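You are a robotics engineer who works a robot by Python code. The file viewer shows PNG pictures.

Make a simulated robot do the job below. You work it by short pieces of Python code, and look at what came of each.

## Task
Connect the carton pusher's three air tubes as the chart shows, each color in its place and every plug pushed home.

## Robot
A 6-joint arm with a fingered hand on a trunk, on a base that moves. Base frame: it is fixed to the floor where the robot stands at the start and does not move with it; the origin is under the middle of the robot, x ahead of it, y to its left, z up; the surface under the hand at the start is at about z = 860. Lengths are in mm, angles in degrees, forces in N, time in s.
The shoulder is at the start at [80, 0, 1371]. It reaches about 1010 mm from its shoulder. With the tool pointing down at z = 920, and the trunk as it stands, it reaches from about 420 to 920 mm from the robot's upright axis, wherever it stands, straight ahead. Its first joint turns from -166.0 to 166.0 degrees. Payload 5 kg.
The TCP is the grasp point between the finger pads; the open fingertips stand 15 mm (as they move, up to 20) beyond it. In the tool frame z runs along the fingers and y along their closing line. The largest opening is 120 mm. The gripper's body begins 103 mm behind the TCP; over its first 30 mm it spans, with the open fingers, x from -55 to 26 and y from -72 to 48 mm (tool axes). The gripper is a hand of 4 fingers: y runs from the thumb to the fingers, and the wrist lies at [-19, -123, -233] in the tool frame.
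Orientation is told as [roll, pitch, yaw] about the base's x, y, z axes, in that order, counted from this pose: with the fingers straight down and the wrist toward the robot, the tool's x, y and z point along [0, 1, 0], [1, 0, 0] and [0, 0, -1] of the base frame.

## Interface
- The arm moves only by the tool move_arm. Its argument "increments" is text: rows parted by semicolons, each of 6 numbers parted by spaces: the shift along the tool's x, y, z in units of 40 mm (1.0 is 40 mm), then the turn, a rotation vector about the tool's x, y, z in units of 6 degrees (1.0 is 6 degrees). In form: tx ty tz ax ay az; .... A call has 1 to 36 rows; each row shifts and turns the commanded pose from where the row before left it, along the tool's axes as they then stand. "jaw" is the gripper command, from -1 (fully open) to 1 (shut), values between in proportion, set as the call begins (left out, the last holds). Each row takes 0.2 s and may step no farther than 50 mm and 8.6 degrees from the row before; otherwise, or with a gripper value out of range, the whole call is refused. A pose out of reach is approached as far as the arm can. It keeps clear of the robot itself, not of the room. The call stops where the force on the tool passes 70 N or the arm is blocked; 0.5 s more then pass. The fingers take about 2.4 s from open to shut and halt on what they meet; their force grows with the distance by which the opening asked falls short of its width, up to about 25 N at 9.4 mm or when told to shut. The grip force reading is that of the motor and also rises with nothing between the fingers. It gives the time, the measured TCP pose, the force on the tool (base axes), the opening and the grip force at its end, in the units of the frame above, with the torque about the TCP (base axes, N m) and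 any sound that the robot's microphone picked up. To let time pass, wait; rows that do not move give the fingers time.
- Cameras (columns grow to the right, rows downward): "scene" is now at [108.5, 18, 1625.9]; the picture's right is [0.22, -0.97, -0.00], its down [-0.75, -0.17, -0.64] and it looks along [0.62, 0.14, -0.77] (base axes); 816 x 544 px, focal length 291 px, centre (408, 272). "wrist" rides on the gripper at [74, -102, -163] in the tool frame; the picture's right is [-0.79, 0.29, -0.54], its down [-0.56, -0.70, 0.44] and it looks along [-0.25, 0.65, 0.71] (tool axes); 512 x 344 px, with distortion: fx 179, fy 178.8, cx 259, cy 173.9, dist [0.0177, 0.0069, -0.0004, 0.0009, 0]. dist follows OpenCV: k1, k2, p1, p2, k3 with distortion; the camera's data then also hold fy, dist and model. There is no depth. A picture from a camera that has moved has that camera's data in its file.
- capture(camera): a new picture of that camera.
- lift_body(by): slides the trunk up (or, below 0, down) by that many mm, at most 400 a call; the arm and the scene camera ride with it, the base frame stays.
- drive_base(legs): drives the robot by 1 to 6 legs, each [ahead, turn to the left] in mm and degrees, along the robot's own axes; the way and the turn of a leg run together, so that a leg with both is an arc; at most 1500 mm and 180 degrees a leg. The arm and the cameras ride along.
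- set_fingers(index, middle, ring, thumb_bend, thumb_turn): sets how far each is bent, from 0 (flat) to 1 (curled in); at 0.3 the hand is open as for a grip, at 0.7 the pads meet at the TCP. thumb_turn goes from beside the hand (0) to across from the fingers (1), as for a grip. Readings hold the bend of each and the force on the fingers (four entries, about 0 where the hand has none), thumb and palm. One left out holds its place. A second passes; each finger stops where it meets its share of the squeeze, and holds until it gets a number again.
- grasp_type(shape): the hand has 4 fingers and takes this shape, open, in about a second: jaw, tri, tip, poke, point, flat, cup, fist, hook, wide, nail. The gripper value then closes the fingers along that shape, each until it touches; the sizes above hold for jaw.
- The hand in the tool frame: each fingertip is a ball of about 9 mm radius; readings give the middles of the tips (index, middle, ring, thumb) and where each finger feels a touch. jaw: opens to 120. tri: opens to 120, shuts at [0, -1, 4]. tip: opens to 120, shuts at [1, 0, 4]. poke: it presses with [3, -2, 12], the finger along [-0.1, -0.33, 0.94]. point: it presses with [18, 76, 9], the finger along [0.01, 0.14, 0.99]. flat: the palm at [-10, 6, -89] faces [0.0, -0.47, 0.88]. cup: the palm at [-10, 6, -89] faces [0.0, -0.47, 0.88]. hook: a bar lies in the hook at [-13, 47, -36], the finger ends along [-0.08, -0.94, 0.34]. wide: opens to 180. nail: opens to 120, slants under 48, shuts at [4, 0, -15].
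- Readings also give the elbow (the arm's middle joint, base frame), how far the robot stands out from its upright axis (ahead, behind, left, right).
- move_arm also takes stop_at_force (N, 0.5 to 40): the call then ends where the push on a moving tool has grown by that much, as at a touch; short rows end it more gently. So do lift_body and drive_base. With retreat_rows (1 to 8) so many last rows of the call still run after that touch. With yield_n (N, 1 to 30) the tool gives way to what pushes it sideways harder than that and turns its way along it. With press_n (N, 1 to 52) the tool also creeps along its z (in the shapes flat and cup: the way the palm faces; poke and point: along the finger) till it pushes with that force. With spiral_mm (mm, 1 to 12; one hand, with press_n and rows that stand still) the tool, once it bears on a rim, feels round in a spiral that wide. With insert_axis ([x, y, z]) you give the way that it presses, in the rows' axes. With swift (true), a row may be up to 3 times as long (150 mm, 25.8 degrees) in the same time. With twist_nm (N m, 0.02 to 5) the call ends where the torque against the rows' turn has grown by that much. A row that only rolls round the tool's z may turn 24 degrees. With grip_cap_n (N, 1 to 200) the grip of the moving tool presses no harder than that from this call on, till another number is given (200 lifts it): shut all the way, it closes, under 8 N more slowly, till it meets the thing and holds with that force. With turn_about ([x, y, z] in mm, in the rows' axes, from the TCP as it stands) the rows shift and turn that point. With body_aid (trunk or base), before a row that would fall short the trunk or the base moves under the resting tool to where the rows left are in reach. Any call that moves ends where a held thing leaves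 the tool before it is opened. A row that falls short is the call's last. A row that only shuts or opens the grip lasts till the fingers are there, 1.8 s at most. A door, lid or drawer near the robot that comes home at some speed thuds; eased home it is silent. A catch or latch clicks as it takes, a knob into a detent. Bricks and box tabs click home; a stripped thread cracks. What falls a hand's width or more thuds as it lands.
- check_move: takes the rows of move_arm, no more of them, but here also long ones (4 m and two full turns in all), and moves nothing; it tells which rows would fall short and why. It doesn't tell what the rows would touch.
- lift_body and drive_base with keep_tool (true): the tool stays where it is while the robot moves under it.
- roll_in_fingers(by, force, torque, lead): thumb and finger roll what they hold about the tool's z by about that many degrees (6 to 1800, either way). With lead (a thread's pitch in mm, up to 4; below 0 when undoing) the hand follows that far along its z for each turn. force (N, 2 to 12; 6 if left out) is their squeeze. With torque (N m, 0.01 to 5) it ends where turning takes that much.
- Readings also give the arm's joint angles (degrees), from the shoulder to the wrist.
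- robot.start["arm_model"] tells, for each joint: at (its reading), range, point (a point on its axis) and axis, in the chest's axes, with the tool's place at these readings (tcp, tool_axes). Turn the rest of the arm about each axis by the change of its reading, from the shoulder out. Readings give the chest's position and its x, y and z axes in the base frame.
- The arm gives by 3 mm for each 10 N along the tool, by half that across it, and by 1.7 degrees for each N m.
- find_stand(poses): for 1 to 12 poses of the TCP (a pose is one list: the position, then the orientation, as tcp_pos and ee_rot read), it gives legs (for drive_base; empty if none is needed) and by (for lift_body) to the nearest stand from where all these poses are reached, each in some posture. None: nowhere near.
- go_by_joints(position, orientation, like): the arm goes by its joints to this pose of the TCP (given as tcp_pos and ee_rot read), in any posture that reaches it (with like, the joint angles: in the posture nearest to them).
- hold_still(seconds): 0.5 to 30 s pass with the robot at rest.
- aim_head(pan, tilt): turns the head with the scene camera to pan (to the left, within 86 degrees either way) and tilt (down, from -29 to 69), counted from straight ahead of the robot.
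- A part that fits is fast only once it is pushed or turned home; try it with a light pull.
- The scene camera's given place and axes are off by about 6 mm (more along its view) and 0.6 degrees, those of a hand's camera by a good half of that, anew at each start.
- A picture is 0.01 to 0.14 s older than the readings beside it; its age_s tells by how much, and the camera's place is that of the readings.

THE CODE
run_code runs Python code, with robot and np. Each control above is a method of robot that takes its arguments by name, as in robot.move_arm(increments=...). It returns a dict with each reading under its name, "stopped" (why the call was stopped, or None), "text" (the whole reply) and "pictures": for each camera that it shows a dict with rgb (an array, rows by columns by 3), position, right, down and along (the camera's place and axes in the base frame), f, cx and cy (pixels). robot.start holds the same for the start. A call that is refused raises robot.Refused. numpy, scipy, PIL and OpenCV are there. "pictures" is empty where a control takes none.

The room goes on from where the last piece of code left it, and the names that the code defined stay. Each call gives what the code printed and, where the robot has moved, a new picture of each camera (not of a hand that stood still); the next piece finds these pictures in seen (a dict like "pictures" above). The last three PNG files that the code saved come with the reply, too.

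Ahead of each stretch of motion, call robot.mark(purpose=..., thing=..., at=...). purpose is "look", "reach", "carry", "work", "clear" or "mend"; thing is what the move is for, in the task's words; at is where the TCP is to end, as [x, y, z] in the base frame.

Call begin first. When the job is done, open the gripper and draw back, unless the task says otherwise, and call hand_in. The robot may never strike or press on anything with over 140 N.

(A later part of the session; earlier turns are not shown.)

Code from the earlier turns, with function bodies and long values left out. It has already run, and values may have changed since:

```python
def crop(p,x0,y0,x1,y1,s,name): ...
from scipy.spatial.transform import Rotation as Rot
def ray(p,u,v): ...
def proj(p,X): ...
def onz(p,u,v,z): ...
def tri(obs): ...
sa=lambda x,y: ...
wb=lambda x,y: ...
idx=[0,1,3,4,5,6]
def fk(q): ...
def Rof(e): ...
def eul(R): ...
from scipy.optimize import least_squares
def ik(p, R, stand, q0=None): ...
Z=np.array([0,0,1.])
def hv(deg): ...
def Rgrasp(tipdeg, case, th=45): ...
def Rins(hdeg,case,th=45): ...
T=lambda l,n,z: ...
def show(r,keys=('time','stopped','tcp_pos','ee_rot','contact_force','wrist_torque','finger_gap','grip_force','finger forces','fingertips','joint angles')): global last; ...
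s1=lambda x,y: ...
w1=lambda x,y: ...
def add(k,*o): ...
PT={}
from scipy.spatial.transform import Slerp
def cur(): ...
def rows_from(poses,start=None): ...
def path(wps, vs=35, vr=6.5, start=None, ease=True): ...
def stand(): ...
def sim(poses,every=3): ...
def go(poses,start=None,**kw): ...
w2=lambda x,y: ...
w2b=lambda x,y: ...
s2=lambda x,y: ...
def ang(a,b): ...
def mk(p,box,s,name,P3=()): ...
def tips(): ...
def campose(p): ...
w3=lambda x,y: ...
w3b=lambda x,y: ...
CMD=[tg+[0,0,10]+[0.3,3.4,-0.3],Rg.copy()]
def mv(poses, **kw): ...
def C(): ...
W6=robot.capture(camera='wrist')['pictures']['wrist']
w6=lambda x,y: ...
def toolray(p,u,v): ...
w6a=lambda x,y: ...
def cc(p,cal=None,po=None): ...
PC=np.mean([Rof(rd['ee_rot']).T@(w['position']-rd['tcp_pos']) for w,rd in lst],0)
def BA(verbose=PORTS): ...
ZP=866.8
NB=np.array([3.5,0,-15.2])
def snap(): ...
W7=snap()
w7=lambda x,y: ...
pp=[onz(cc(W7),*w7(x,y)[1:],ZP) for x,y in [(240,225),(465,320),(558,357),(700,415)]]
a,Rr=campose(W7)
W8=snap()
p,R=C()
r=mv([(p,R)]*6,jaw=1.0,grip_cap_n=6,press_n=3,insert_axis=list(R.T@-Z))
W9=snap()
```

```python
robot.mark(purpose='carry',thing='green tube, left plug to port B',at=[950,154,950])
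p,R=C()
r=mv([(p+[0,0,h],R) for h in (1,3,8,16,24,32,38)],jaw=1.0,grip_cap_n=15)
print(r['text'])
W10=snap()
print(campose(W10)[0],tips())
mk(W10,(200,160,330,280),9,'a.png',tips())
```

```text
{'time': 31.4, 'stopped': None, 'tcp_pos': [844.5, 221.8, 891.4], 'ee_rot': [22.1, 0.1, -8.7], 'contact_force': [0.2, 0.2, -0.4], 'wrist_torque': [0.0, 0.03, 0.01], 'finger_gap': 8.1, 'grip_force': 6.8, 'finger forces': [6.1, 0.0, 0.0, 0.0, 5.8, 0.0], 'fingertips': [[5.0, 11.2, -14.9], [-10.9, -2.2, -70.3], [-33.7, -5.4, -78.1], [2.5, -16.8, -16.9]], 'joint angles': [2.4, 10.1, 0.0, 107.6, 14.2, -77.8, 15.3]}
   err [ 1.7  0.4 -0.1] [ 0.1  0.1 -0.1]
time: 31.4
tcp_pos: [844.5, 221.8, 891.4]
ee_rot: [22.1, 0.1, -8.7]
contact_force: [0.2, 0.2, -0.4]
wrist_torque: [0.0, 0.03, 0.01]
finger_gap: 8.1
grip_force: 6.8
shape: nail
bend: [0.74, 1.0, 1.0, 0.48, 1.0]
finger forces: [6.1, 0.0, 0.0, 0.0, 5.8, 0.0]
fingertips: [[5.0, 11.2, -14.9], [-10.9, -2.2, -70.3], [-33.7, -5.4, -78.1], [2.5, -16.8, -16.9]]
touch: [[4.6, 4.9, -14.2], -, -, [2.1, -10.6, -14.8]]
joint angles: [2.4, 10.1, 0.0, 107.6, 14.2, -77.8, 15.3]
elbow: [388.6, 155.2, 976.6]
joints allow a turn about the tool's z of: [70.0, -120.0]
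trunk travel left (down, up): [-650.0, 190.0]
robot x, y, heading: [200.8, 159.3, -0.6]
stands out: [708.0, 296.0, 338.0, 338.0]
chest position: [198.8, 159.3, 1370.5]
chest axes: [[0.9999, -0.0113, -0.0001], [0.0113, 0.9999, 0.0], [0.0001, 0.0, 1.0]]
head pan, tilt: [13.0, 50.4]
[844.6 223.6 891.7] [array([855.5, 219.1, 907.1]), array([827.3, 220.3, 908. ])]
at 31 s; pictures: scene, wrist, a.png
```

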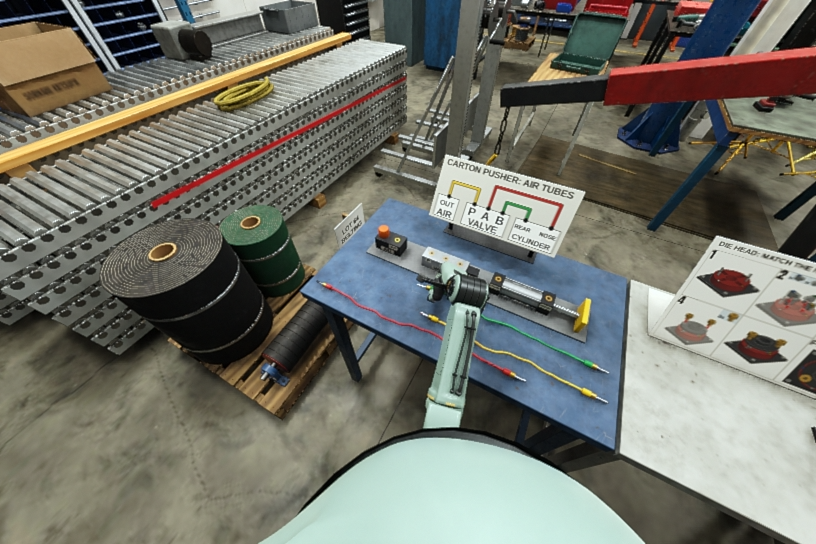

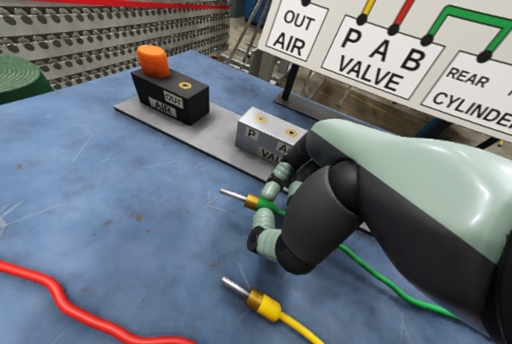

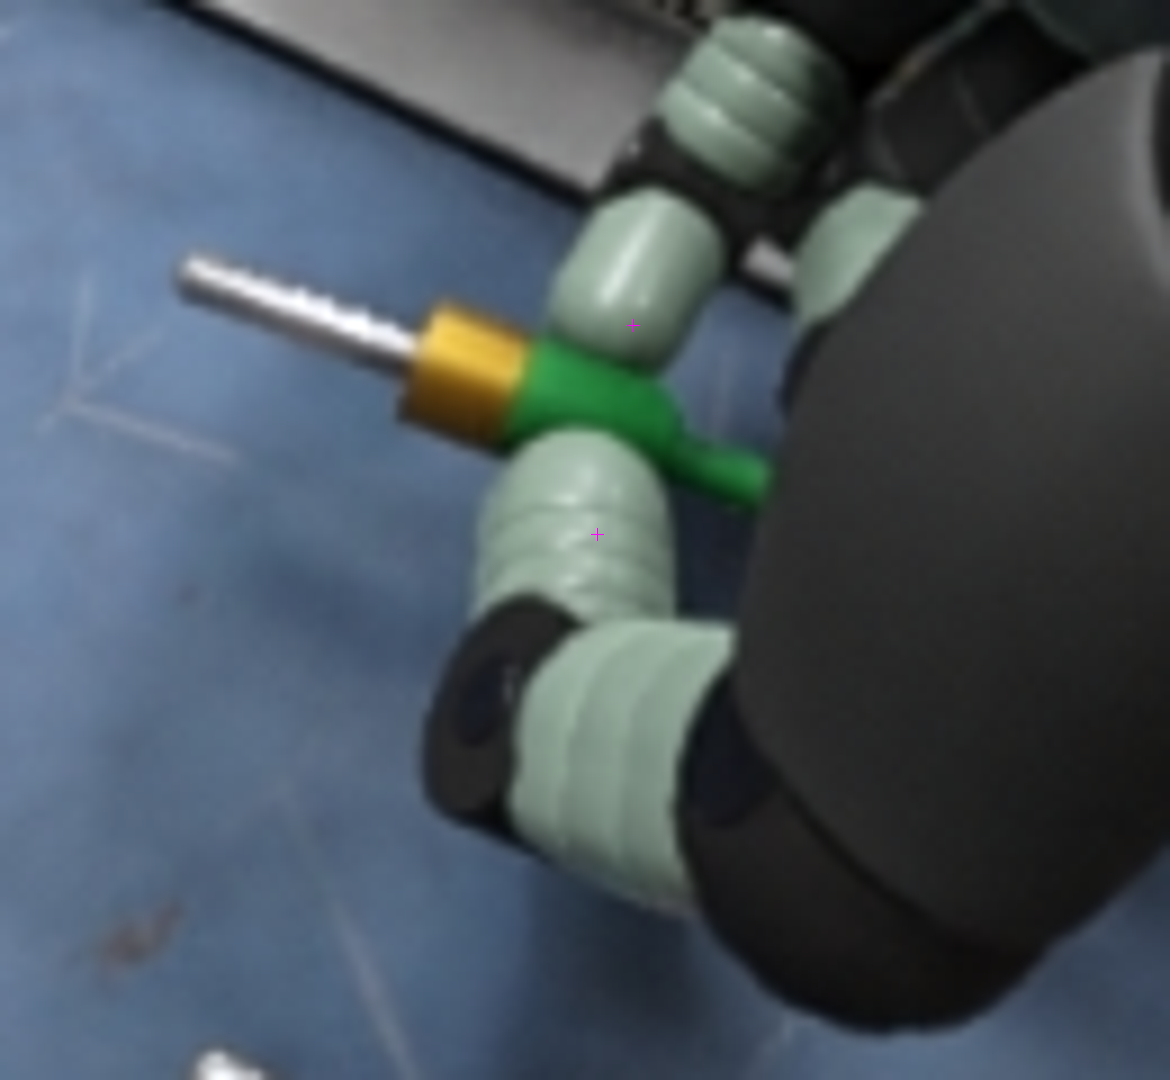

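```python
w9=lambda x,y:(W9,200+x/9-0.5,160+y/9-0.5)
a,Rr=campose(W9)
for zz in (866,867.5,869):
    pp=[onz(cc(W9),*w9(x,y)[1:],zz) for x,y in [(183,265),(425,357),(513,392),(672,450)]]
    print(zz,[Rr.T@(q-a) for q in pp],np.array([np.linalg.norm(q-pp[0]) for q in pp]))
def plugfit(W,tipuv,otheruv,dist,pinch,prior=None,sa=8.):
    # plug axis passes near the pinch centre (tool frame); tip and a mark 'dist' behind it are seen
    a,Rr=campose(W);q=cc(W)
    def f(x):
        u=x[3:]/np.linalg.norm(x[3:]);t=x[:3]
        d=pinch-t;perp=d-(d@u)*u
        res=[(proj(q,a+Rr@t)-tipuv)/.4]+[(proj(q,a+Rr@(t-u*dd))-o)/.5 for o,dd in zip(otheruv,dist)]+[perp/1.0,[np.linalg.norm(x[3:])-1]]
        if prior is not None: res.append((u-prior)/np.radians(sa))
        return np.concatenate(res)
    s=least_squares(f,np.r_[pinch+50*prior,prior]);u=s.x[3:]/np.linalg.norm(s.x[3:])
    with np.printoptions(precision=2): print('tip',s.x[:3],'axis',u,'theta',np.degrees(np.arctan2(u[2],abs(u[0]))).round(1),'yaw',np.degrees(np.arcsin(u[1])).round(1),'grip at',((s.x[:3]-pinch)@u).round(1),'cost',round(s.cost,2))
    return s.x[:3],u
uv=lambda x,y:np.array([200+x/9-0.5,160+y/9-0.5])
th=np.radians(22)
tipT,axT=plugfit(W10,uv(178,270),[uv(422,358),uv(512,393)],[30,42],np.array([3.4,-2.8,-14.5]),np.array([np.cos(th),0,np.sin(th)]),3)
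def Rfor(axT,hdeg):
    # tool orientation with the plug axis down, tool z heading hdeg
    zt=np.array([0,0,1.]);h=zt-(zt@axT)*axT;h/=np.linalg.norm(h)
    A=np.array([axT,h,np.cross(axT,h)]).T;B=np.array([-Z,hv(hdeg),np.cross(-Z,hv(hdeg))]).T
    return B@A.T
for hd in (-98,-80,-65,-50):
    Ri=Rfor(axT,hd);pi=PT['B']+[0,0,0]-Ri@tipT;pe=pi-30*Z
    q,e,P=ik(pe,Ri,stand(),last['joint angles']);print(hd,pe,q[idx],round(e,1),'elb',P[3],'wr',P[5],'cam',pe+Ri@PC,'thumbjoint',pe+Ri@np.array([3,-45,-19]))
```

```text
866 [array([50.1, -1.2,  6.9]), array([22.1, -1.3, -4.5]), array([12. , -1.5, -8.6]), array([ -6. ,  -1.2, -16. ])] [ 0.  30.2 41.2 60.6]
867.5 [array([50.3, -2.1,  5.4]), array([22.6, -2.2, -5.9]), array([ 12.6,  -2.4, -10. ]), array([ -5.2,  -2.1, -17.3])] [ 0.  29.9 40.8 60. ]
869 [array([50.5, -3.1,  3.9]), array([23.1, -3.1, -7.3]), array([ 13.1,  -3.3, -11.4]), array([ -4.5,  -3.1, -18.6])] [ 0.  29.7 40.4 59.5]
tip [50.5  -2.21  6.79] axis [0.91 0.01 0.41] theta 24.1 yaw 0.5 grip at 51.7 cost 1.25
-98 [950.7 139.3 934.2] [-19.7  36.1  57.7 -69.5 -79.5   6.8] 0.0 elb [ 534.7  247.  1064.3] wr [ 857.6  358.7 1048.1] cam [874.4 331.1 933.9] thumbjoint [908.7 163.8 939.6]
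-80 [955.2 140.2 934.2] [-17.9  24.5  77.3 -61.8 -64.8  -9.3] 0.0 elb [ 473.6  219.1 1016.3] wr [ 798.8  320.1 1048.1] cam [823.3 299.  933.9] thumbjoint [907.7 150.5 939.6]
-65 [958.6 142.  934.2] [-14.2  17.4  88.3 -49.  -51.9 -25. ] 0.0 elb [432.8 195.8 993.7] wr [ 761.   275.3 1048.1] cam [790.1 261.3 933.9] thumbjoint [910.  139.7 939.6]
-50 [961.4 144.7 934.2] [ -8.5  12.5  95.1 -26.8 -41.2 -48.3] 0.0 elb [403.7 175.9 981.6] wr [ 736.   222.2 1048.1] cam [767.7 216.2 933.9] thumbjoint [915.  129.8 939.6]
at 31 s; pictures: none, as the robot has not moved
```

```python
def carry(pinch,port,Ri,tipT,h=18,zmid=None,frac=(0.35,0.7),vs=22,vr=6,mids=None):
    p,R=C();a=p+R@pinch
    pe=port+[0,0,h]-Ri@tipT;b=pe+Ri@pinch
    SL=Slerp([0,1],Rot.from_matrix([R,Ri]));W=[]
    if mids is None:
        mids=[(0.3,a+(b-a)*[0.2,0.2,0.65]),(0.8,a+(b-a)*[0.75,0.75,1]+[0,0,14])]
    for fr,m in mids:
        Rm=SL(fr).as_matrix();W.append((np.array(m)-Rm@pinch,Rm))
    W.append((pe,Ri))
    return path(W,start=C(),vs=vs,vr=vr)
pinch=np.array([3.4,-2.8,-14.5])
Ri=Rfor(axT,-65)
P_=carry(pinch,PT['B'],Ri,tipT)
print(np.array([p+R@tipT for p,R in P_]));sim(P_,4)
r=mv(P_)
W11=snap()
a,Rr=campose(W11)
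mk(W11,(170,130,320,270),8,'a.png',[a+Rr@tipT]+[PT[k] for k in('P','A','B','REAR')])
```

```text
[[849.1 269.4 907.9]
 [851.5 266.7 915.1]
 [854.5 263.3 921.6]
 [858.  259.2 927.1]
 [862.  254.4 931.5]
 [866.5 248.8 934.8]
 [871.8 242.5 938.3]
 [877.9 235.5 942. ]
 [884.6 227.8 945.4]
 [891.8 219.6 948.4]
 [899.5 210.9 950.6]
 [907.3 201.9 951.6]
 [915.4 192.6 951.2]
 [923.5 183.2 948.9]
 [932.  173.6 945. ]
 [940.8 163.8 939.7]
 [947.3 156.9 935.4]
 [950.  153.9 933.4]]
0 [844.7 219.7 897.6] [  1.6  10.6 108.5  12.1 -79.   14. ] 0.0 elb [391.6 154.1 977.6] wr [ 707.1  141.8 1109.1]
4 [863.5 204.1 939.9] [ -4.9  15.6 111.1  -4.2 -84.6   2.5] 0.0 elb [424.9 169.4 988.9] wr [ 719.6  191.5 1161.1]
8 [890.6 184.5 971.8] [-10.2  19.1 109.  -19.  -82.7 -11.6] 0.0 elb [445.9 186.7 998.5] wr [ 733.1  235.1 1177.7]
12 [923.9 162.8 991.7] [-13.4  20.3 103.7 -31.8 -73.4 -24.6] 0.0 elb [ 451.6  197.6 1002.1] wr [ 747.5  264.6 1159.9]
16 [955.9 143.6 983.9] [-14.2  19.   95.1 -43.9 -58.4 -31.5] 0.0 elb [443.2 198.4 998.3] wr [ 759.9  275.3 1102.2]
17 [958.6 142.  982.2] [-14.2  18.9  94.2 -45.1 -57.  -31.8] 0.0 elb [442.5 198.2 998. ] wr [ 761.   275.3 1096.1]
{'time': 35.4, 'stopped': None, 'tcp_pos': [959.8, 141.8, 979.8], 'ee_rot': [-65.8, 0.3, 25.0], 'contact_force': [-0.1, 0.3, -0.1], 'wrist_torque': [0.06, -0.01, 0.01], 'finger_gap': 7.2, 'grip_force': 6.6, 'finger forces': [6.1, 0.0, 0.0, 0.1, 6.5, 0.1], 'fingertips': [[5.0, 10.9, -14.2], [-10.9, -2.2, -70.3], [-33.7, -5.4, -78.1], [3.7, -18.0, -16.6]], 'joint angles': [-14.2, 18.9, 0.0, 93.8, -45.3, -56.7, -31.1]}
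   err [ 1.2 -0.2 -2.4] [ 0.2 -0.1 -0.2]
at 36 s; pictures: scene, wrist, a.png
```

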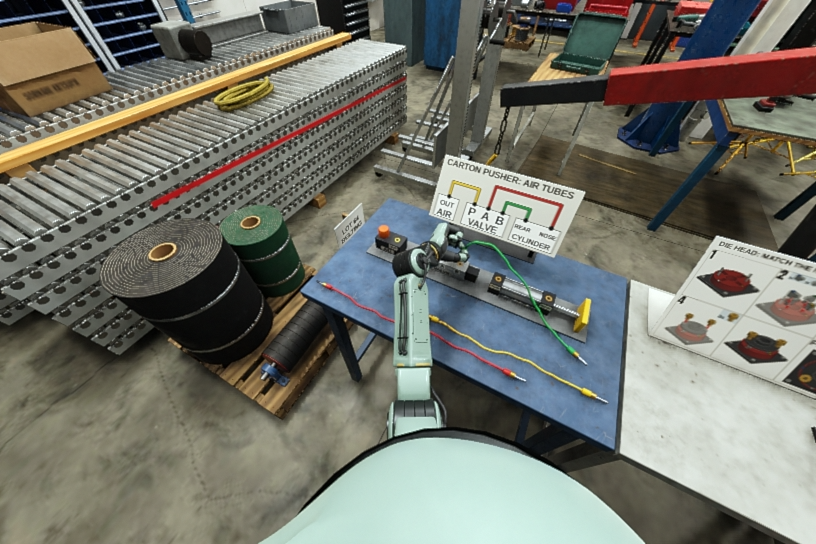

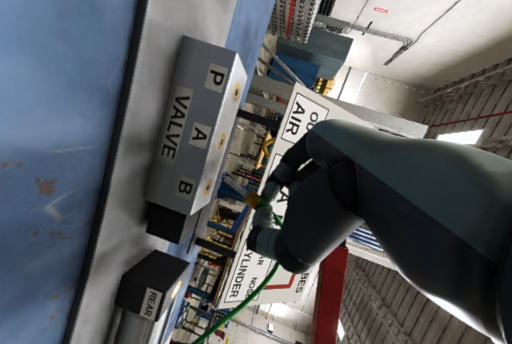

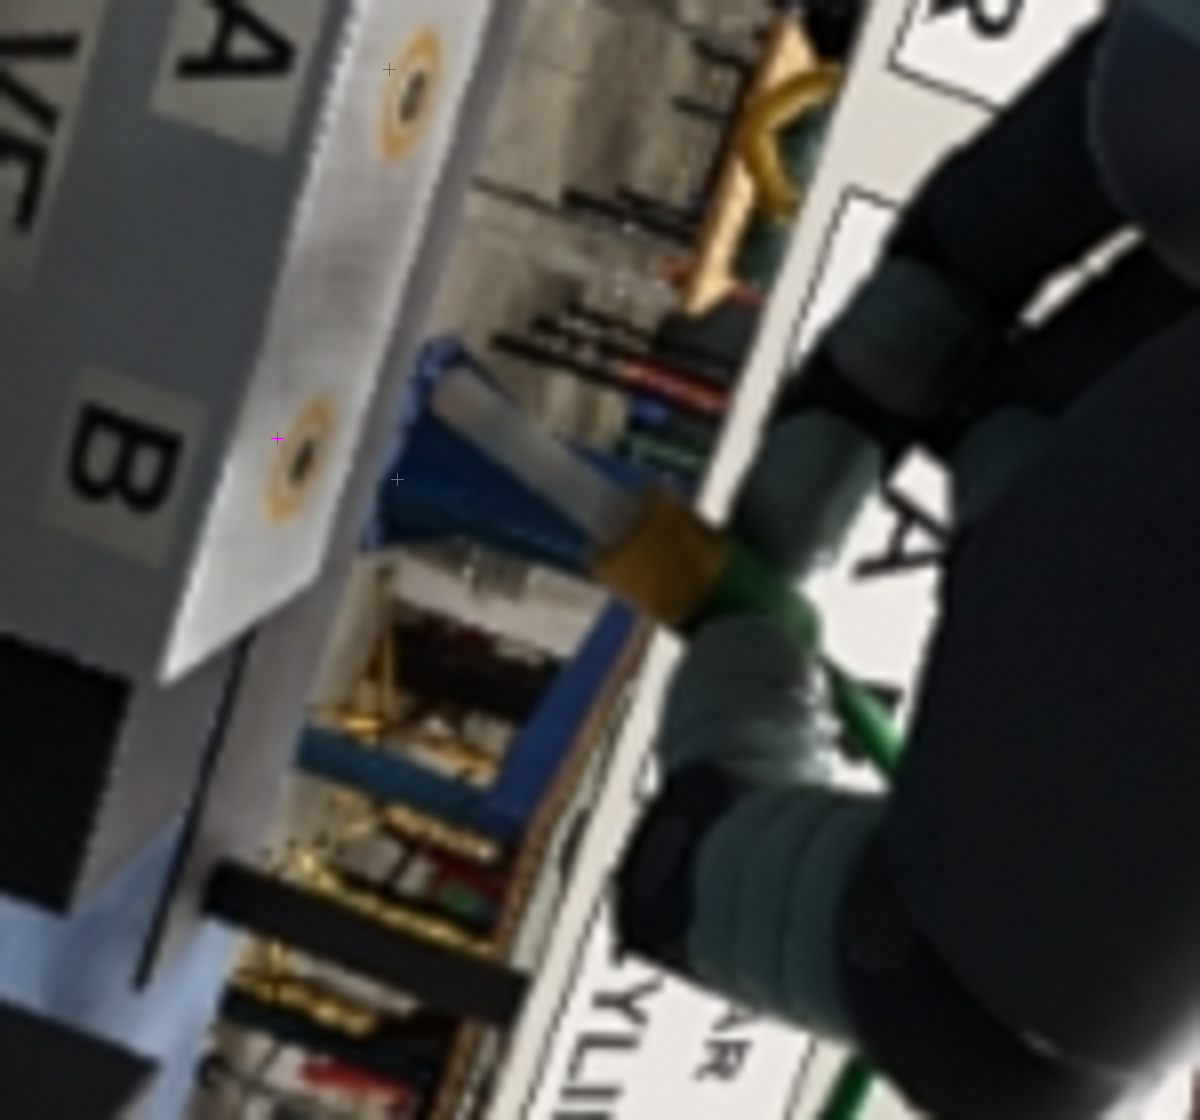

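```python
S11=seen['scene']
def bright(p,g=0.55):
    q=dict(p);q['rgb']=(255*(p['rgb']/255.)**g).astype(np.uint8);return q
mk(bright(W11),(195,150,305,240),12,'a.png')
mk(bright(W11,.8),(140,20,280,344),4,'b.png')
mk(S11,(410,210,600,380),7,'c.png')
```

```text
at 36 s; pictures: a.png, b.png, c.png
```

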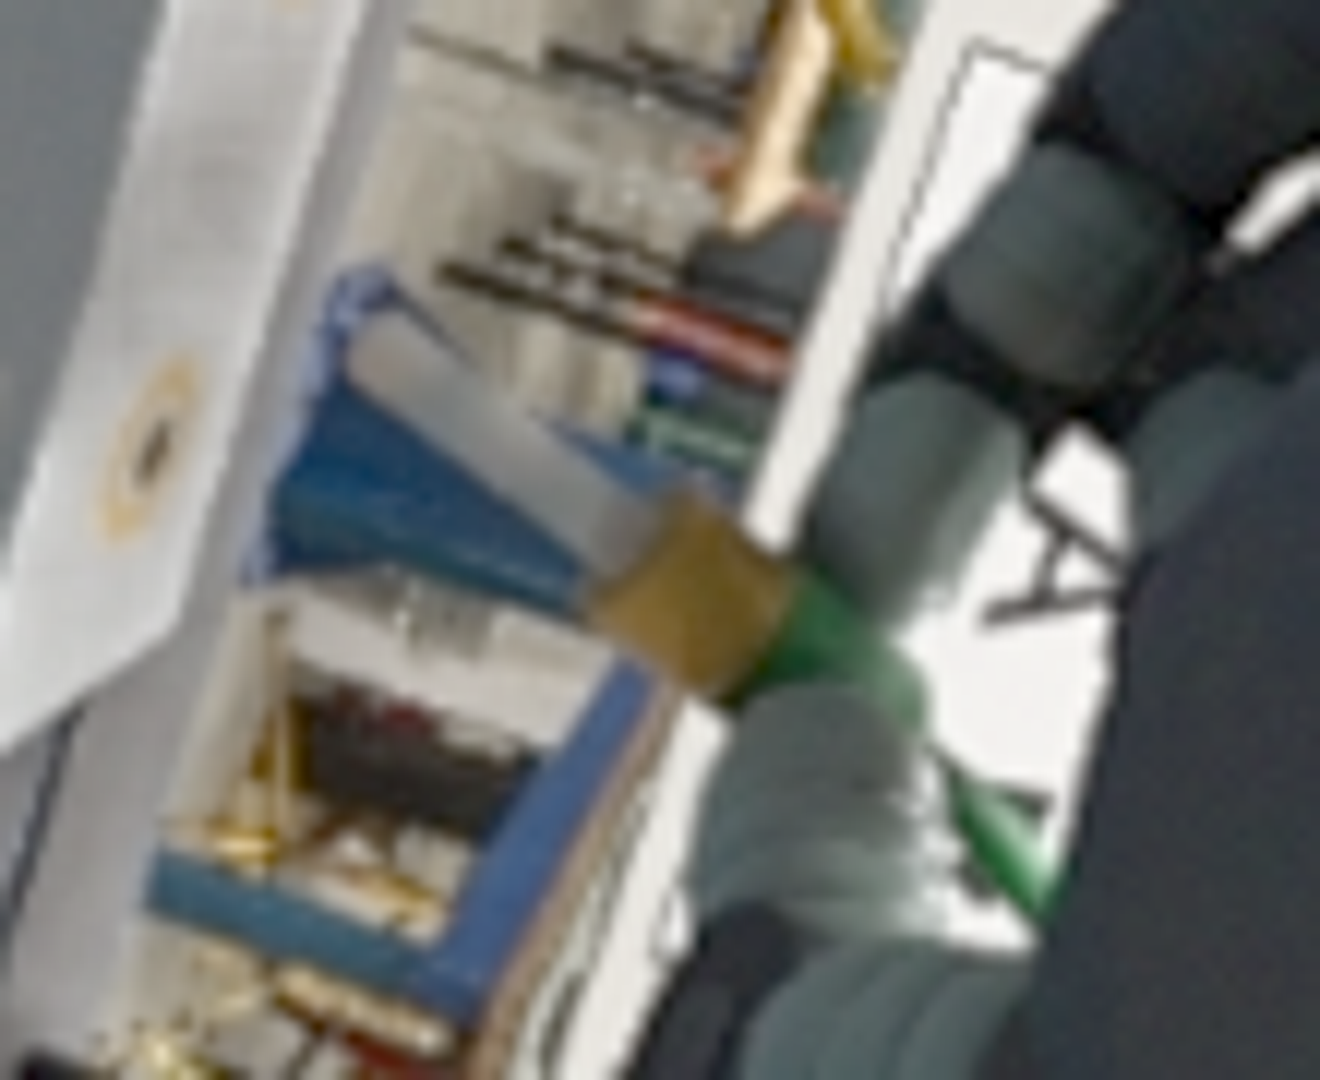

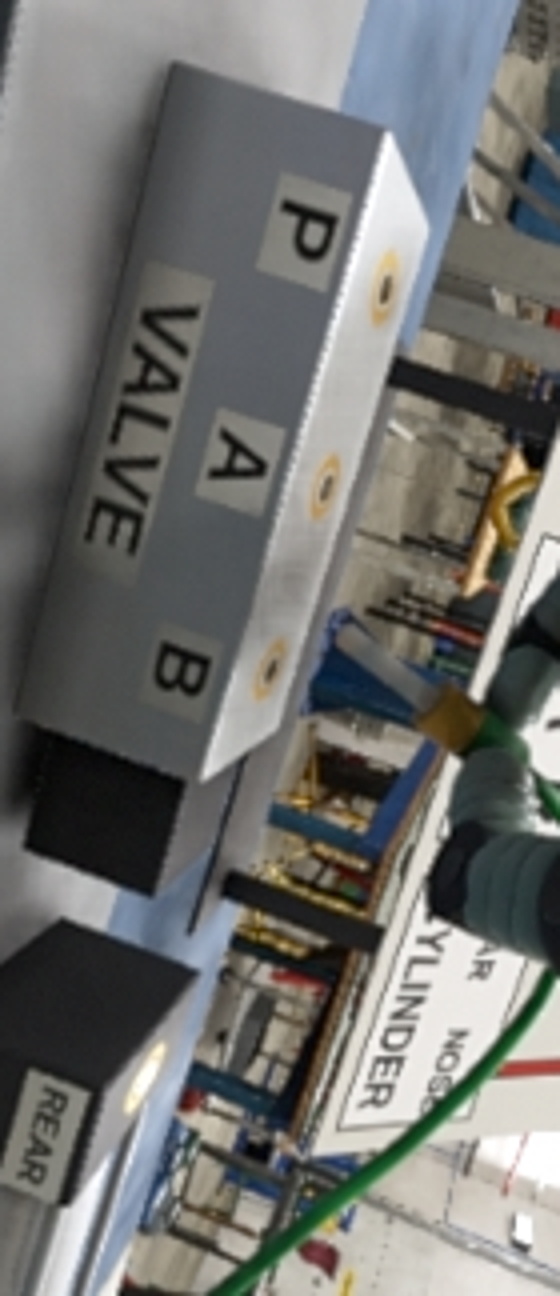

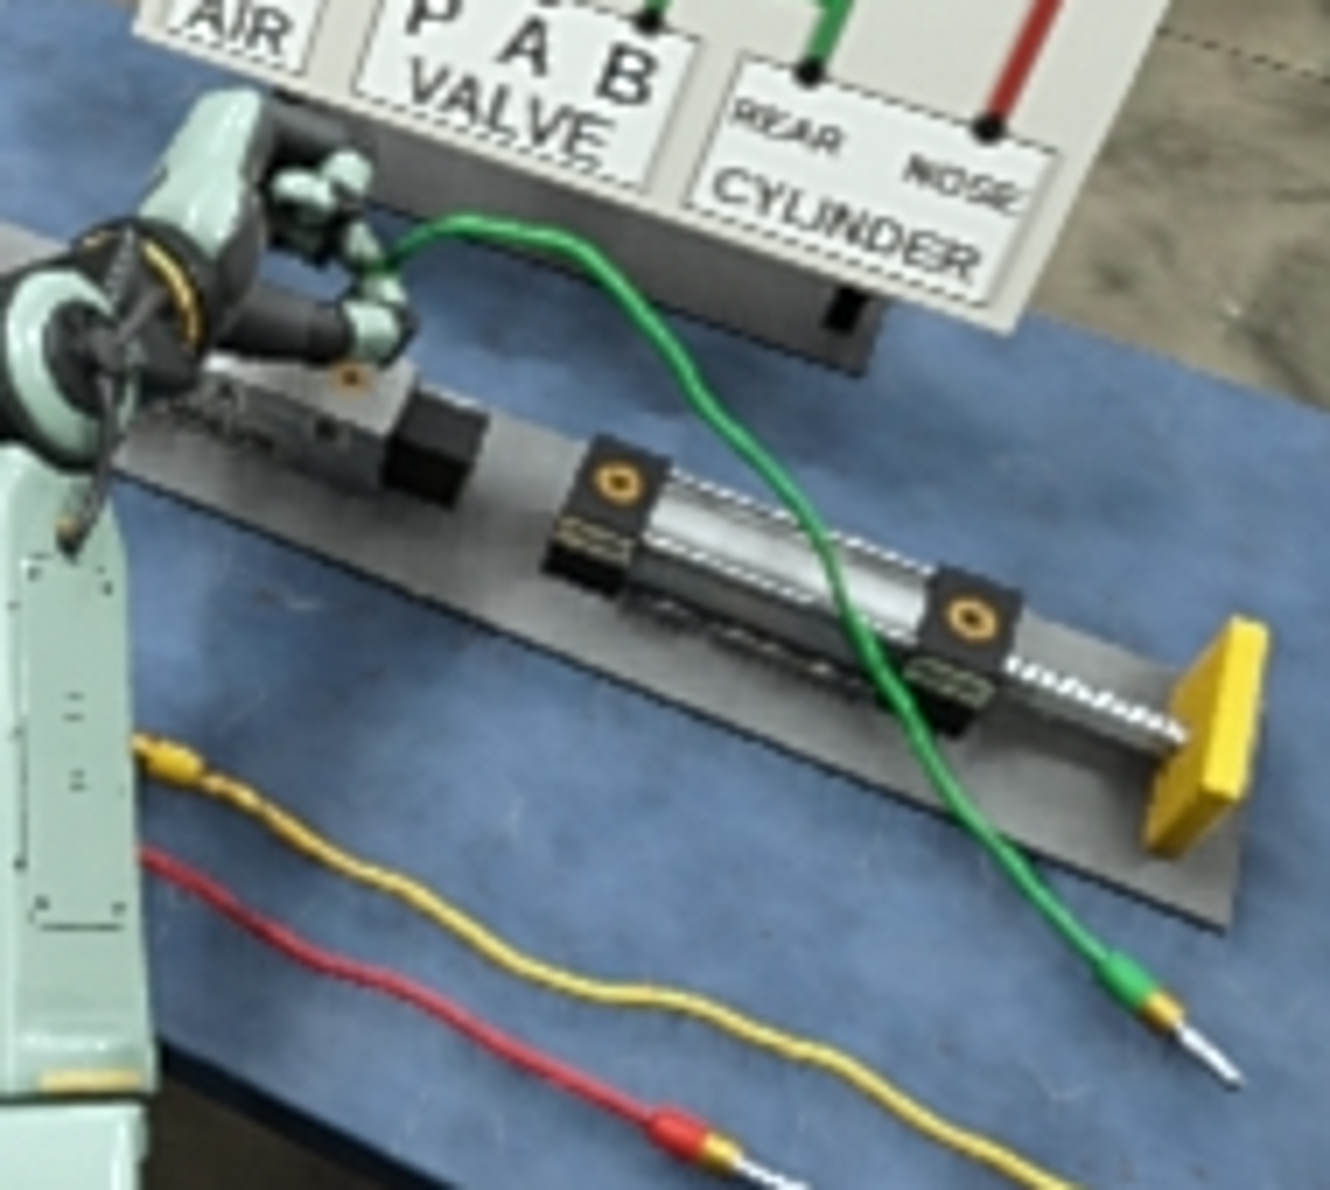

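```python
def px(p,x0,y0,s): return lambda x,y:(p,x0+x/s-.5,y0+y/s-.5)
wa=px(W11,195,150,12);wb_=px(W11,140,20,4);sc=px(S11,410,210,7)
add('B',wa(152,451),sc(350,376));add('A',(W11,170+412/8-.5,130+94/8-.5));add('P',wb_(385,288));add('REAR',wb_(144,1078),sc(618,481));add('NOSE',sc(970,617))
add('valveFL',wb_(386,130));add('valveBL',wb_(430,228))
BA()
def plugfit(W,tipuv,otheruv,dist,pinch,prior,sa=8.,grip=None,sg=1.0,extra=()):
    a,Rr=campose(W);q=cc(W)
    def f(x):
        u=x[3:]/np.linalg.norm(x[3:]);t=x[:3]
        d=pinch-t;perp=d-(d@u)*u
        res=[(proj(q,a+Rr@t)-tipuv)/.4]+[(proj(q,a+Rr@(t-u*dd))-o)/.5 for o,dd in zip(otheruv,dist)]+[perp/1.0,[np.linalg.norm(x[3:])-1],(u-prior)/np.radians(sa)]
        if grip: res.append([(-d@u-grip)/sg])
        for (p2,uu,vv),dd,s_ in extra: res.append((proj(cc(p2),a+Rr@(t-u*dd))-[uu,vv])/s_)
        return np.concatenate(res)
    s=least_squares(f,np.r_[pinch+50*prior,prior]);u=s.x[3:]/np.linalg.norm(s.x[3:])
    sd=np.sqrt(np.diag(np.linalg.inv(s.jac.T@s.jac)))
    with np.printoptions(precision=2): print('tip',s.x[:3],'sd',sd[:3],'axis',u,'theta',np.degrees(np.arctan2(u[2],abs(u[0]))).round(1),'yaw',np.degrees(np.arcsin(u[1])).round(1),'grip at',((s.x[:3]-pinch)@u).round(1),'cost',round(s.cost,2),'| base tip',a+Rr@s.x[:3],'axis',Rr@u)
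    return s.x[:3],u
U=lambda t:np.array(t[1:])
pinch=np.array([4.2,-3.3,-14.3])
t2,u2=plugfit(W11,U(wa(357,335)),[U(wa(640,552)),U(wa(752,632))],[30,41.5],pinch,axT,20,51.7)
t2,u2=plugfit(W11,U(wa(357,335)),[U(wa(640,552)),U(wa(752,632))],[30,41.5],pinch,axT,60,51.7)
a,Rr=campose(W11)
mk(S11,(440,225,500,275),20,'a.png',[a+Rr@(t2-u2*d) for d in (0,30,60,80)])
```

```text
cal {'s': array([-2.03, -0.18, 17.14,  0.01, -0.17, -0.14]), 'w': array([-2.35,  2.43,  2.67,  0.03, -0.2 ,  0.07])} sd [3.02 3.14 1.78 0.18 0.18 0.14 0.5  0.59 0.85 0.11 0.1  0.09] cost 31.7 fix [array([-0.4 ,  0.55]), array([-0.38,  0.96]), array([-0.2 ,  0.62]), array([-0.26,  0.17])]
OUT [1011.   375.1  919. ] sd [1.1 0.5 0.6] res [0.2 0.2 0.2 0.1 0.1 0.  0.1]
P [975.8 250.3 918.9] sd [1.  0.3 0.5] res [0.3 0.1 0.1 0.1 0.2 0.1 0.1 0. ]
A [961.6 202.3 919.1] sd [0.9 0.3 0.5] res [0.1 0.2 0.1 0.  0.2 0.  0.1 0.1]
B [947.9 154.2 919. ] sd [0.9 0.4 0.5] res [0.1 0.  0.2 0.  0.2 0.1 0.2]
REAR [913.3  34.3 918.8] sd [0.9 0.5 0.6] res [0.2 0.2 0.2 0.  0.2 0. ]
NOSE [ 872.  -109.1  919.2] sd [1.1 0.7 0.7] res [0.2 0.2 0.1 0.1]
tip [ 55.3    2.16 -11.23] sd [1.04 4.24 6.05] axis [0.99 0.12 0.06] theta 3.3 yaw 6.7 grip at 51.5 cost 1.13 | base tip [946.67 172.42 935.11] axis [-0.05  0.37 -0.93]
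tip [ 55.5    1.31 -12.46] sd [1.26 5.7  8.13] axis [0.99 0.1  0.03] theta 1.9 yaw 5.7 grip at 51.5 cost 0.6 | base tip [945.39 173.15 935.44] axis [-0.07  0.38 -0.92]
at 36 s; pictures: a.png
```

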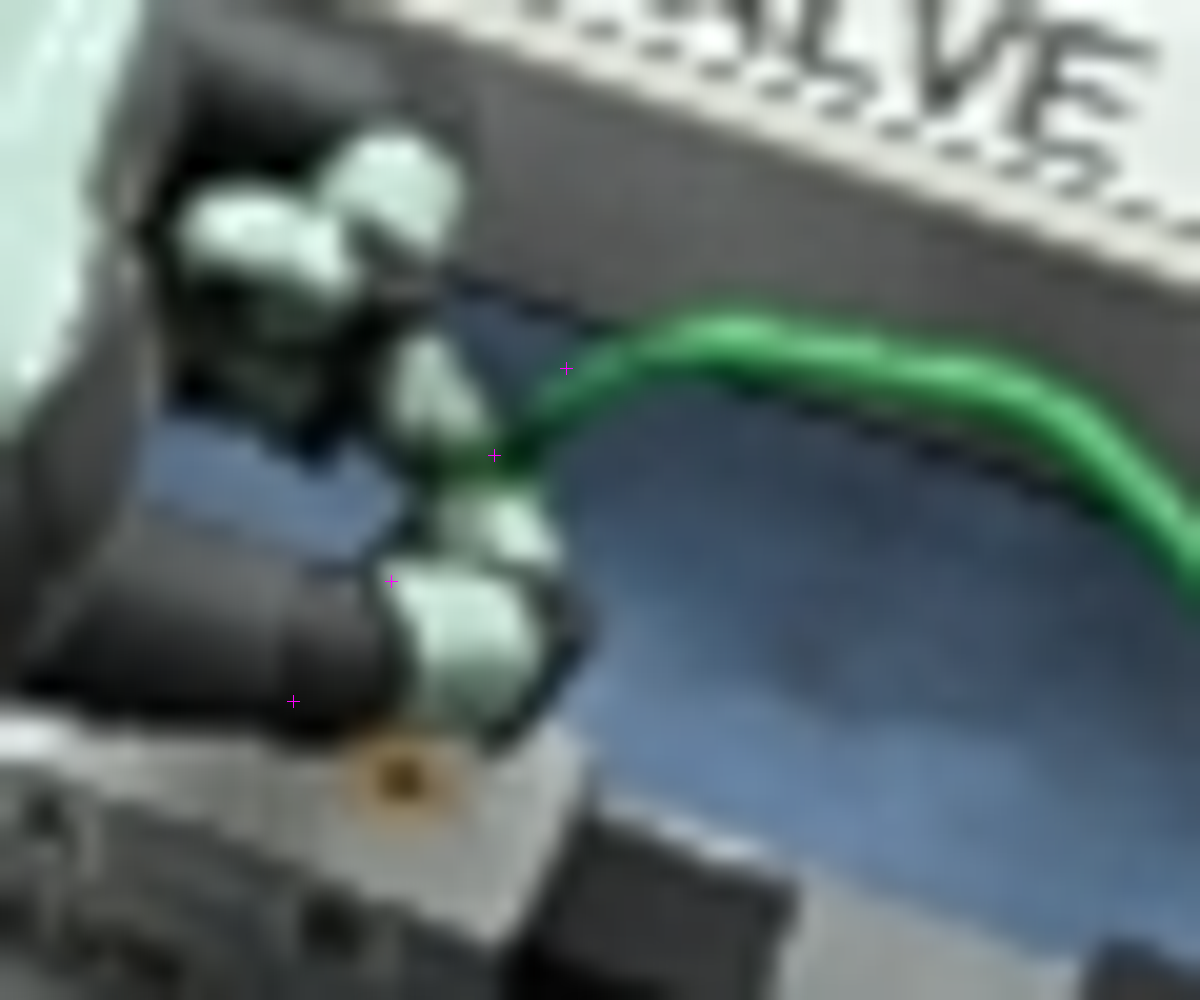

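```python
r=mv([C()]*3,jaw=1.0,grip_cap_n=200)
print(r['text'])
W12=snap()
mk(bright(W12),(195,150,305,240),12,'a.png')
```

```text
{'time': 36.5, 'stopped': None, 'tcp_pos': [959.6, 141.9, 980.2], 'ee_rot': [-65.8, 0.2, 25.0], 'contact_force': [-0.3, 0.1, -0.4], 'wrist_torque': [0.02, -0.05, 0.01], 'finger_gap': 6.7, 'grip_force': 11.0, 'finger forces': [9.2, 0.0, 0.0, 0.1, 9.6, 0.0], 'fingertips': [[5.0, 10.9, -14.2], [-10.7, -2.1, -69.2], [-33.7, -5.4, -78.1], [2.9, -16.2, -16.6]], 'joint angles': [-14.2, 18.9, 0.0, 93.9, -45.3, -56.7, -31.1]}
   err [ 1.  -0.1 -2. ] [ 0.3 -0.2 -0.2]
time: 36.5
tcp_pos: [959.6, 141.9, 980.2]
ee_rot: [-65.8, 0.2, 25.0]
contact_force: [-0.3, 0.1, -0.4]
mean force: [0.01, 0.04, -0.36]
wrist_torque: [0.02, -0.05, 0.01]
finger_gap: 6.7
grip_force: 11.0
shape: nail
bend: [0.74, 1.0, 1.0, 0.48, 1.0]
finger forces: [9.2, 0.0, 0.0, 0.1, 9.6, 0.0]
fingertips: [[5.0, 10.9, -14.2], [-10.7, -2.1, -69.2], [-33.7, -5.4, -78.1], [2.9, -16.2, -16.6]]
touch: [[3.5, 3.7, -10.4], -, -, [0.9, -8.1, -10.1]]
joint angles: [-14.2, 18.9, 0.0, 93.9, -45.3, -56.7, -31.1]
elbow: [442.6, 197.4, 998.7]
joints allow a turn about the tool's z of: [100.0, -130.0]
trunk travel left (down, up): [-650.0, 190.0]
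robot x, y, heading: [200.8, 159.3, -0.6]
stands out: [803.0, 296.0, 338.0, 338.0]
chest position: [198.8, 160.6, 1370.6]
chest axes: [[0.9999, -0.0113, -0.0001], [0.0113, 0.9999, 0.0], [0.0001, 0.0, 1.0]]
head pan, tilt: [13.0, 50.4]
at 37 s; pictures: scene, wrist, a.png
```

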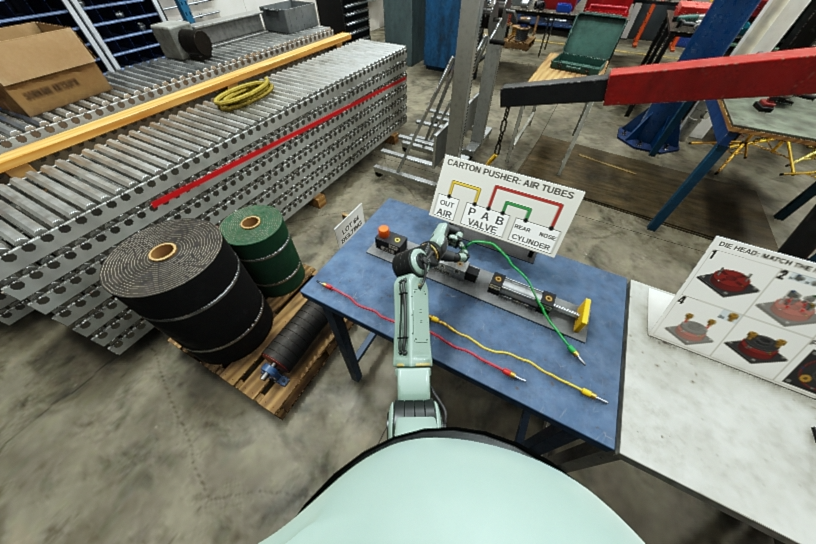

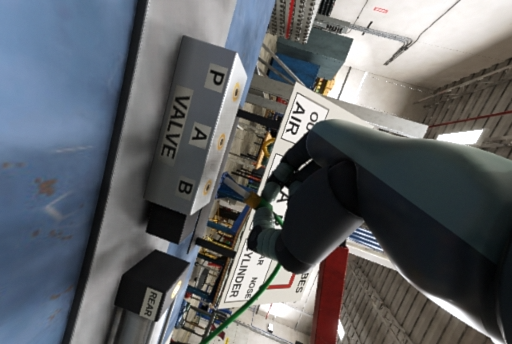

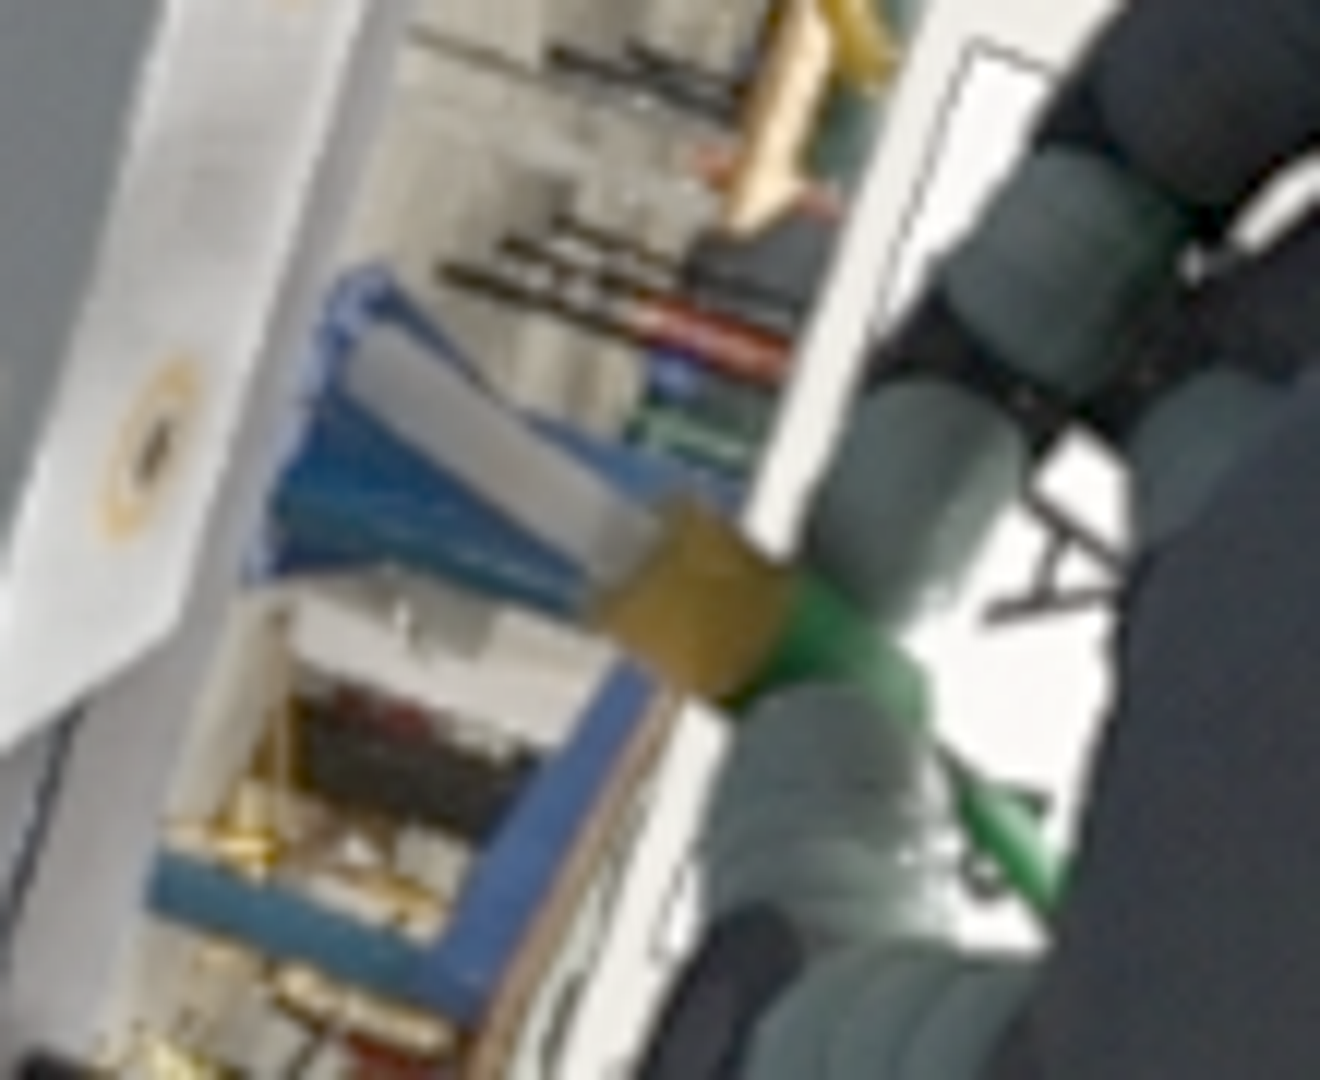

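```python
def plugfit(W,tipuv,otheruv,dist,pinch,prior,sa=8.,grip=None,sg=1.0,extra=(),yaw=(0,2.5)):
    a,Rr=campose(W);q=cc(W)
    def f(x):
        u=x[3:]/np.linalg.norm(x[3:]);t=x[:3]
        d=pinch-t;perp=d-(d@u)*u
        res=[(proj(q,a+Rr@t)-tipuv)/.4]+[(proj(q,a+Rr@(t-u*dd))-o)/.5 for o,dd in zip(otheruv,dist)]+[perp/1.0,[np.linalg.norm(x[3:])-1],(u-prior)/np.radians(sa),[(np.degrees(u[1])-yaw[0])/yaw[1]]]
        if grip: res.append([(-d@u-grip)/sg])
        for (p2,uu,vv),dd,s_ in extra: res.append((proj(cc(p2),a+Rr@(t-u*dd))-[uu,vv])/s_)
        return np.concatenate(res)
    s=least_squares(f,np.r_[pinch+50*prior,prior]);u=s.x[3:]/np.linalg.norm(s.x[3:])
    sd=np.sqrt(np.diag(np.linalg.inv(s.jac.T@s.jac)))
    with np.printoptions(precision=2): print('tip',s.x[:3],'sd',sd[:3],'axis',u,'theta',np.degrees(np.arctan2(u[2],abs(u[0]))).round(1),'yaw',np.degrees(np.arcsin(u[1])).round(1),'grip at',((s.x[:3]-pinch)@u).round(1),'cost',round(s.cost,2),'| base tip',a+Rr@s.x[:3],'axis',Rr@u)
    return s.x[:3],u
wa=px(W12,195,150,12)
print('before, on the table:');plugfit(W10,uv(178,270),[uv(422,358),uv(512,393)],[30,41.5],pinch,axT,60)
for yw in (-3,0,3,6):
    t2,u2=plugfit(W12,U(wa(355,345)),[U(wa(642,558)),U(wa(752,635))],[30,41.5],pinch,axT,60,51.7,yaw=(yw,1))
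a,Rr=campose(W9)
pp=[onz(cc(W9),*w9(x,y)[1:],868) for x,y in [(183,265),(425,357),(513,392),(672,450)]]
print([Rr.T@(q-a) for q in pp],np.array([np.linalg.norm(q-pp[0]) for q in pp]))
```

```text
before, on the table:
tip [51.3  -3.25  4.69] sd [0.61 1.24 1.97] axis [ 0.93 -0.01  0.38] theta 22.3 yaw -0.4 grip at 50.8 cost 0.35 | base tip [848.91 272.76 906.74] axis [ 0.14  0.99 -0.  ]
tip [ 55.98  -6.16 -20.97] sd [0.32 1.05 1.64] axis [ 0.99 -0.04 -0.13] theta -7.6 yaw -2.4 grip at 52.3 cost 2.02 | base tip [935.26 177.09 938.57] axis [-0.26  0.46 -0.85]
tip [ 55.75  -3.92 -17.89] sd [0.34 1.07 1.7 ] axis [ 1.    0.   -0.08] theta -4.3 yaw 0.1 grip at 51.7 cost 0.96 | base tip [938.51 175.41 937.52] axis [-0.2   0.43 -0.88]
tip [ 55.37  -1.41 -14.33] sd [0.36 1.08 1.73] axis [ 1.    0.05 -0.01] theta -0.4 yaw 3.0 grip at 51.2 cost 0.83 | base tip [942.23 173.4  936.39] axis [-0.13  0.4  -0.91]
tip [ 54.84   1.16 -10.64] sd [0.39 1.05 1.7 ] axis [0.99 0.1  0.07] theta 3.8 yaw 5.9 grip at 51.0 cost 0.96 | base tip [946.07 171.24 935.35] axis [-0.06  0.36 -0.93]
[array([51. , -2.1,  5.2]), array([22.9, -2.2, -6.3]), array([ 12.7,  -2.4, -10.5]), array([ -5.4,  -2.1, -17.9])] [ 0.  30.4 41.4 60.9]
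at 37 s; pictures: none, as the robot has not moved
```

```python
tipT=np.array([55.5,-2.2,-15.4]);axT=np.array([1,.03,-.03]);axT/=np.linalg.norm(axT)
Ri=Rins(-65,1,3)
pe=PT['B']+[0,0,11]-Ri@tipT
P_=path([(pe,Ri)],start=C(),vs=10,vr=4);sim(P_,2);print('cam',pe+Ri@PC)
r=mv(P_)
W13=snap();a,Rr=campose(W13)
mk(bright(W13),(195,150,305,240),12,'a.png',[a+Rr@tipT,PT['B']])
```

```text
0 [958.5 141.8 982.4] [-14.4  18.5  93.8 -46.9 -55.9 -31.1] 0.0 elb [440.  199.4 997. ] wr [ 759.5  277.9 1090.3]
2 [958.2 140.7 983.2] [-15.5  17.3  91.5 -55.5 -52.  -27.3] 0.0 elb [431.6 200.6 993.6] wr [ 754.5  286.6 1066.6]
4 [957.9 139.6 983.9] [-16.3  16.4  88.6 -65.1 -48.6 -22.3] 0.0 elb [425.2 201.1 991.2] wr [ 750.8  292.8 1041.8]
6 [957.7 138.7 984.5] [-16.8  15.9  85.7 -74.  -46.3 -17. ] 0.0 elb [421.4 201.2 989.7] wr [ 748.6  296.1 1020.2]
7 [957.7 138.5 984.7] [-16.8  15.8  85.2 -75.7 -46.  -16. ] 0.0 elb [420.9 201.2 989.5] wr [ 748.3  296.4 1016.3]
cam [794.9 247.2 918.9]
{'time': 38.8, 'stopped': None, 'tcp_pos': [956.8, 139.1, 983.1], 'ee_rot': [-86.7, -0.3, 24.7], 'contact_force': [-0.3, -0.3, 0.0], 'wrist_torque': [-0.01, 0.01, -0.01], 'finger_gap': 5.7, 'grip_force': 11.0, 'finger forces': [10.0, 0.1, 0.0, 0.0, 10.9, 0.1], 'fingertips': [[5.7, 11.2, -13.8], [-10.5, -2.5, -69.9], [-33.7, -5.4, -78.1], [2.9, -16.2, -16.6]], 'joint angles': [-17.0, 15.9, 0.0, 84.9, -75.9, -46.3, -15.3]}
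   err [-0.9  0.6 -1.6] [ 0.4 -0.1 -0.3]
at 39 s; pictures: scene, wrist, a.png
```

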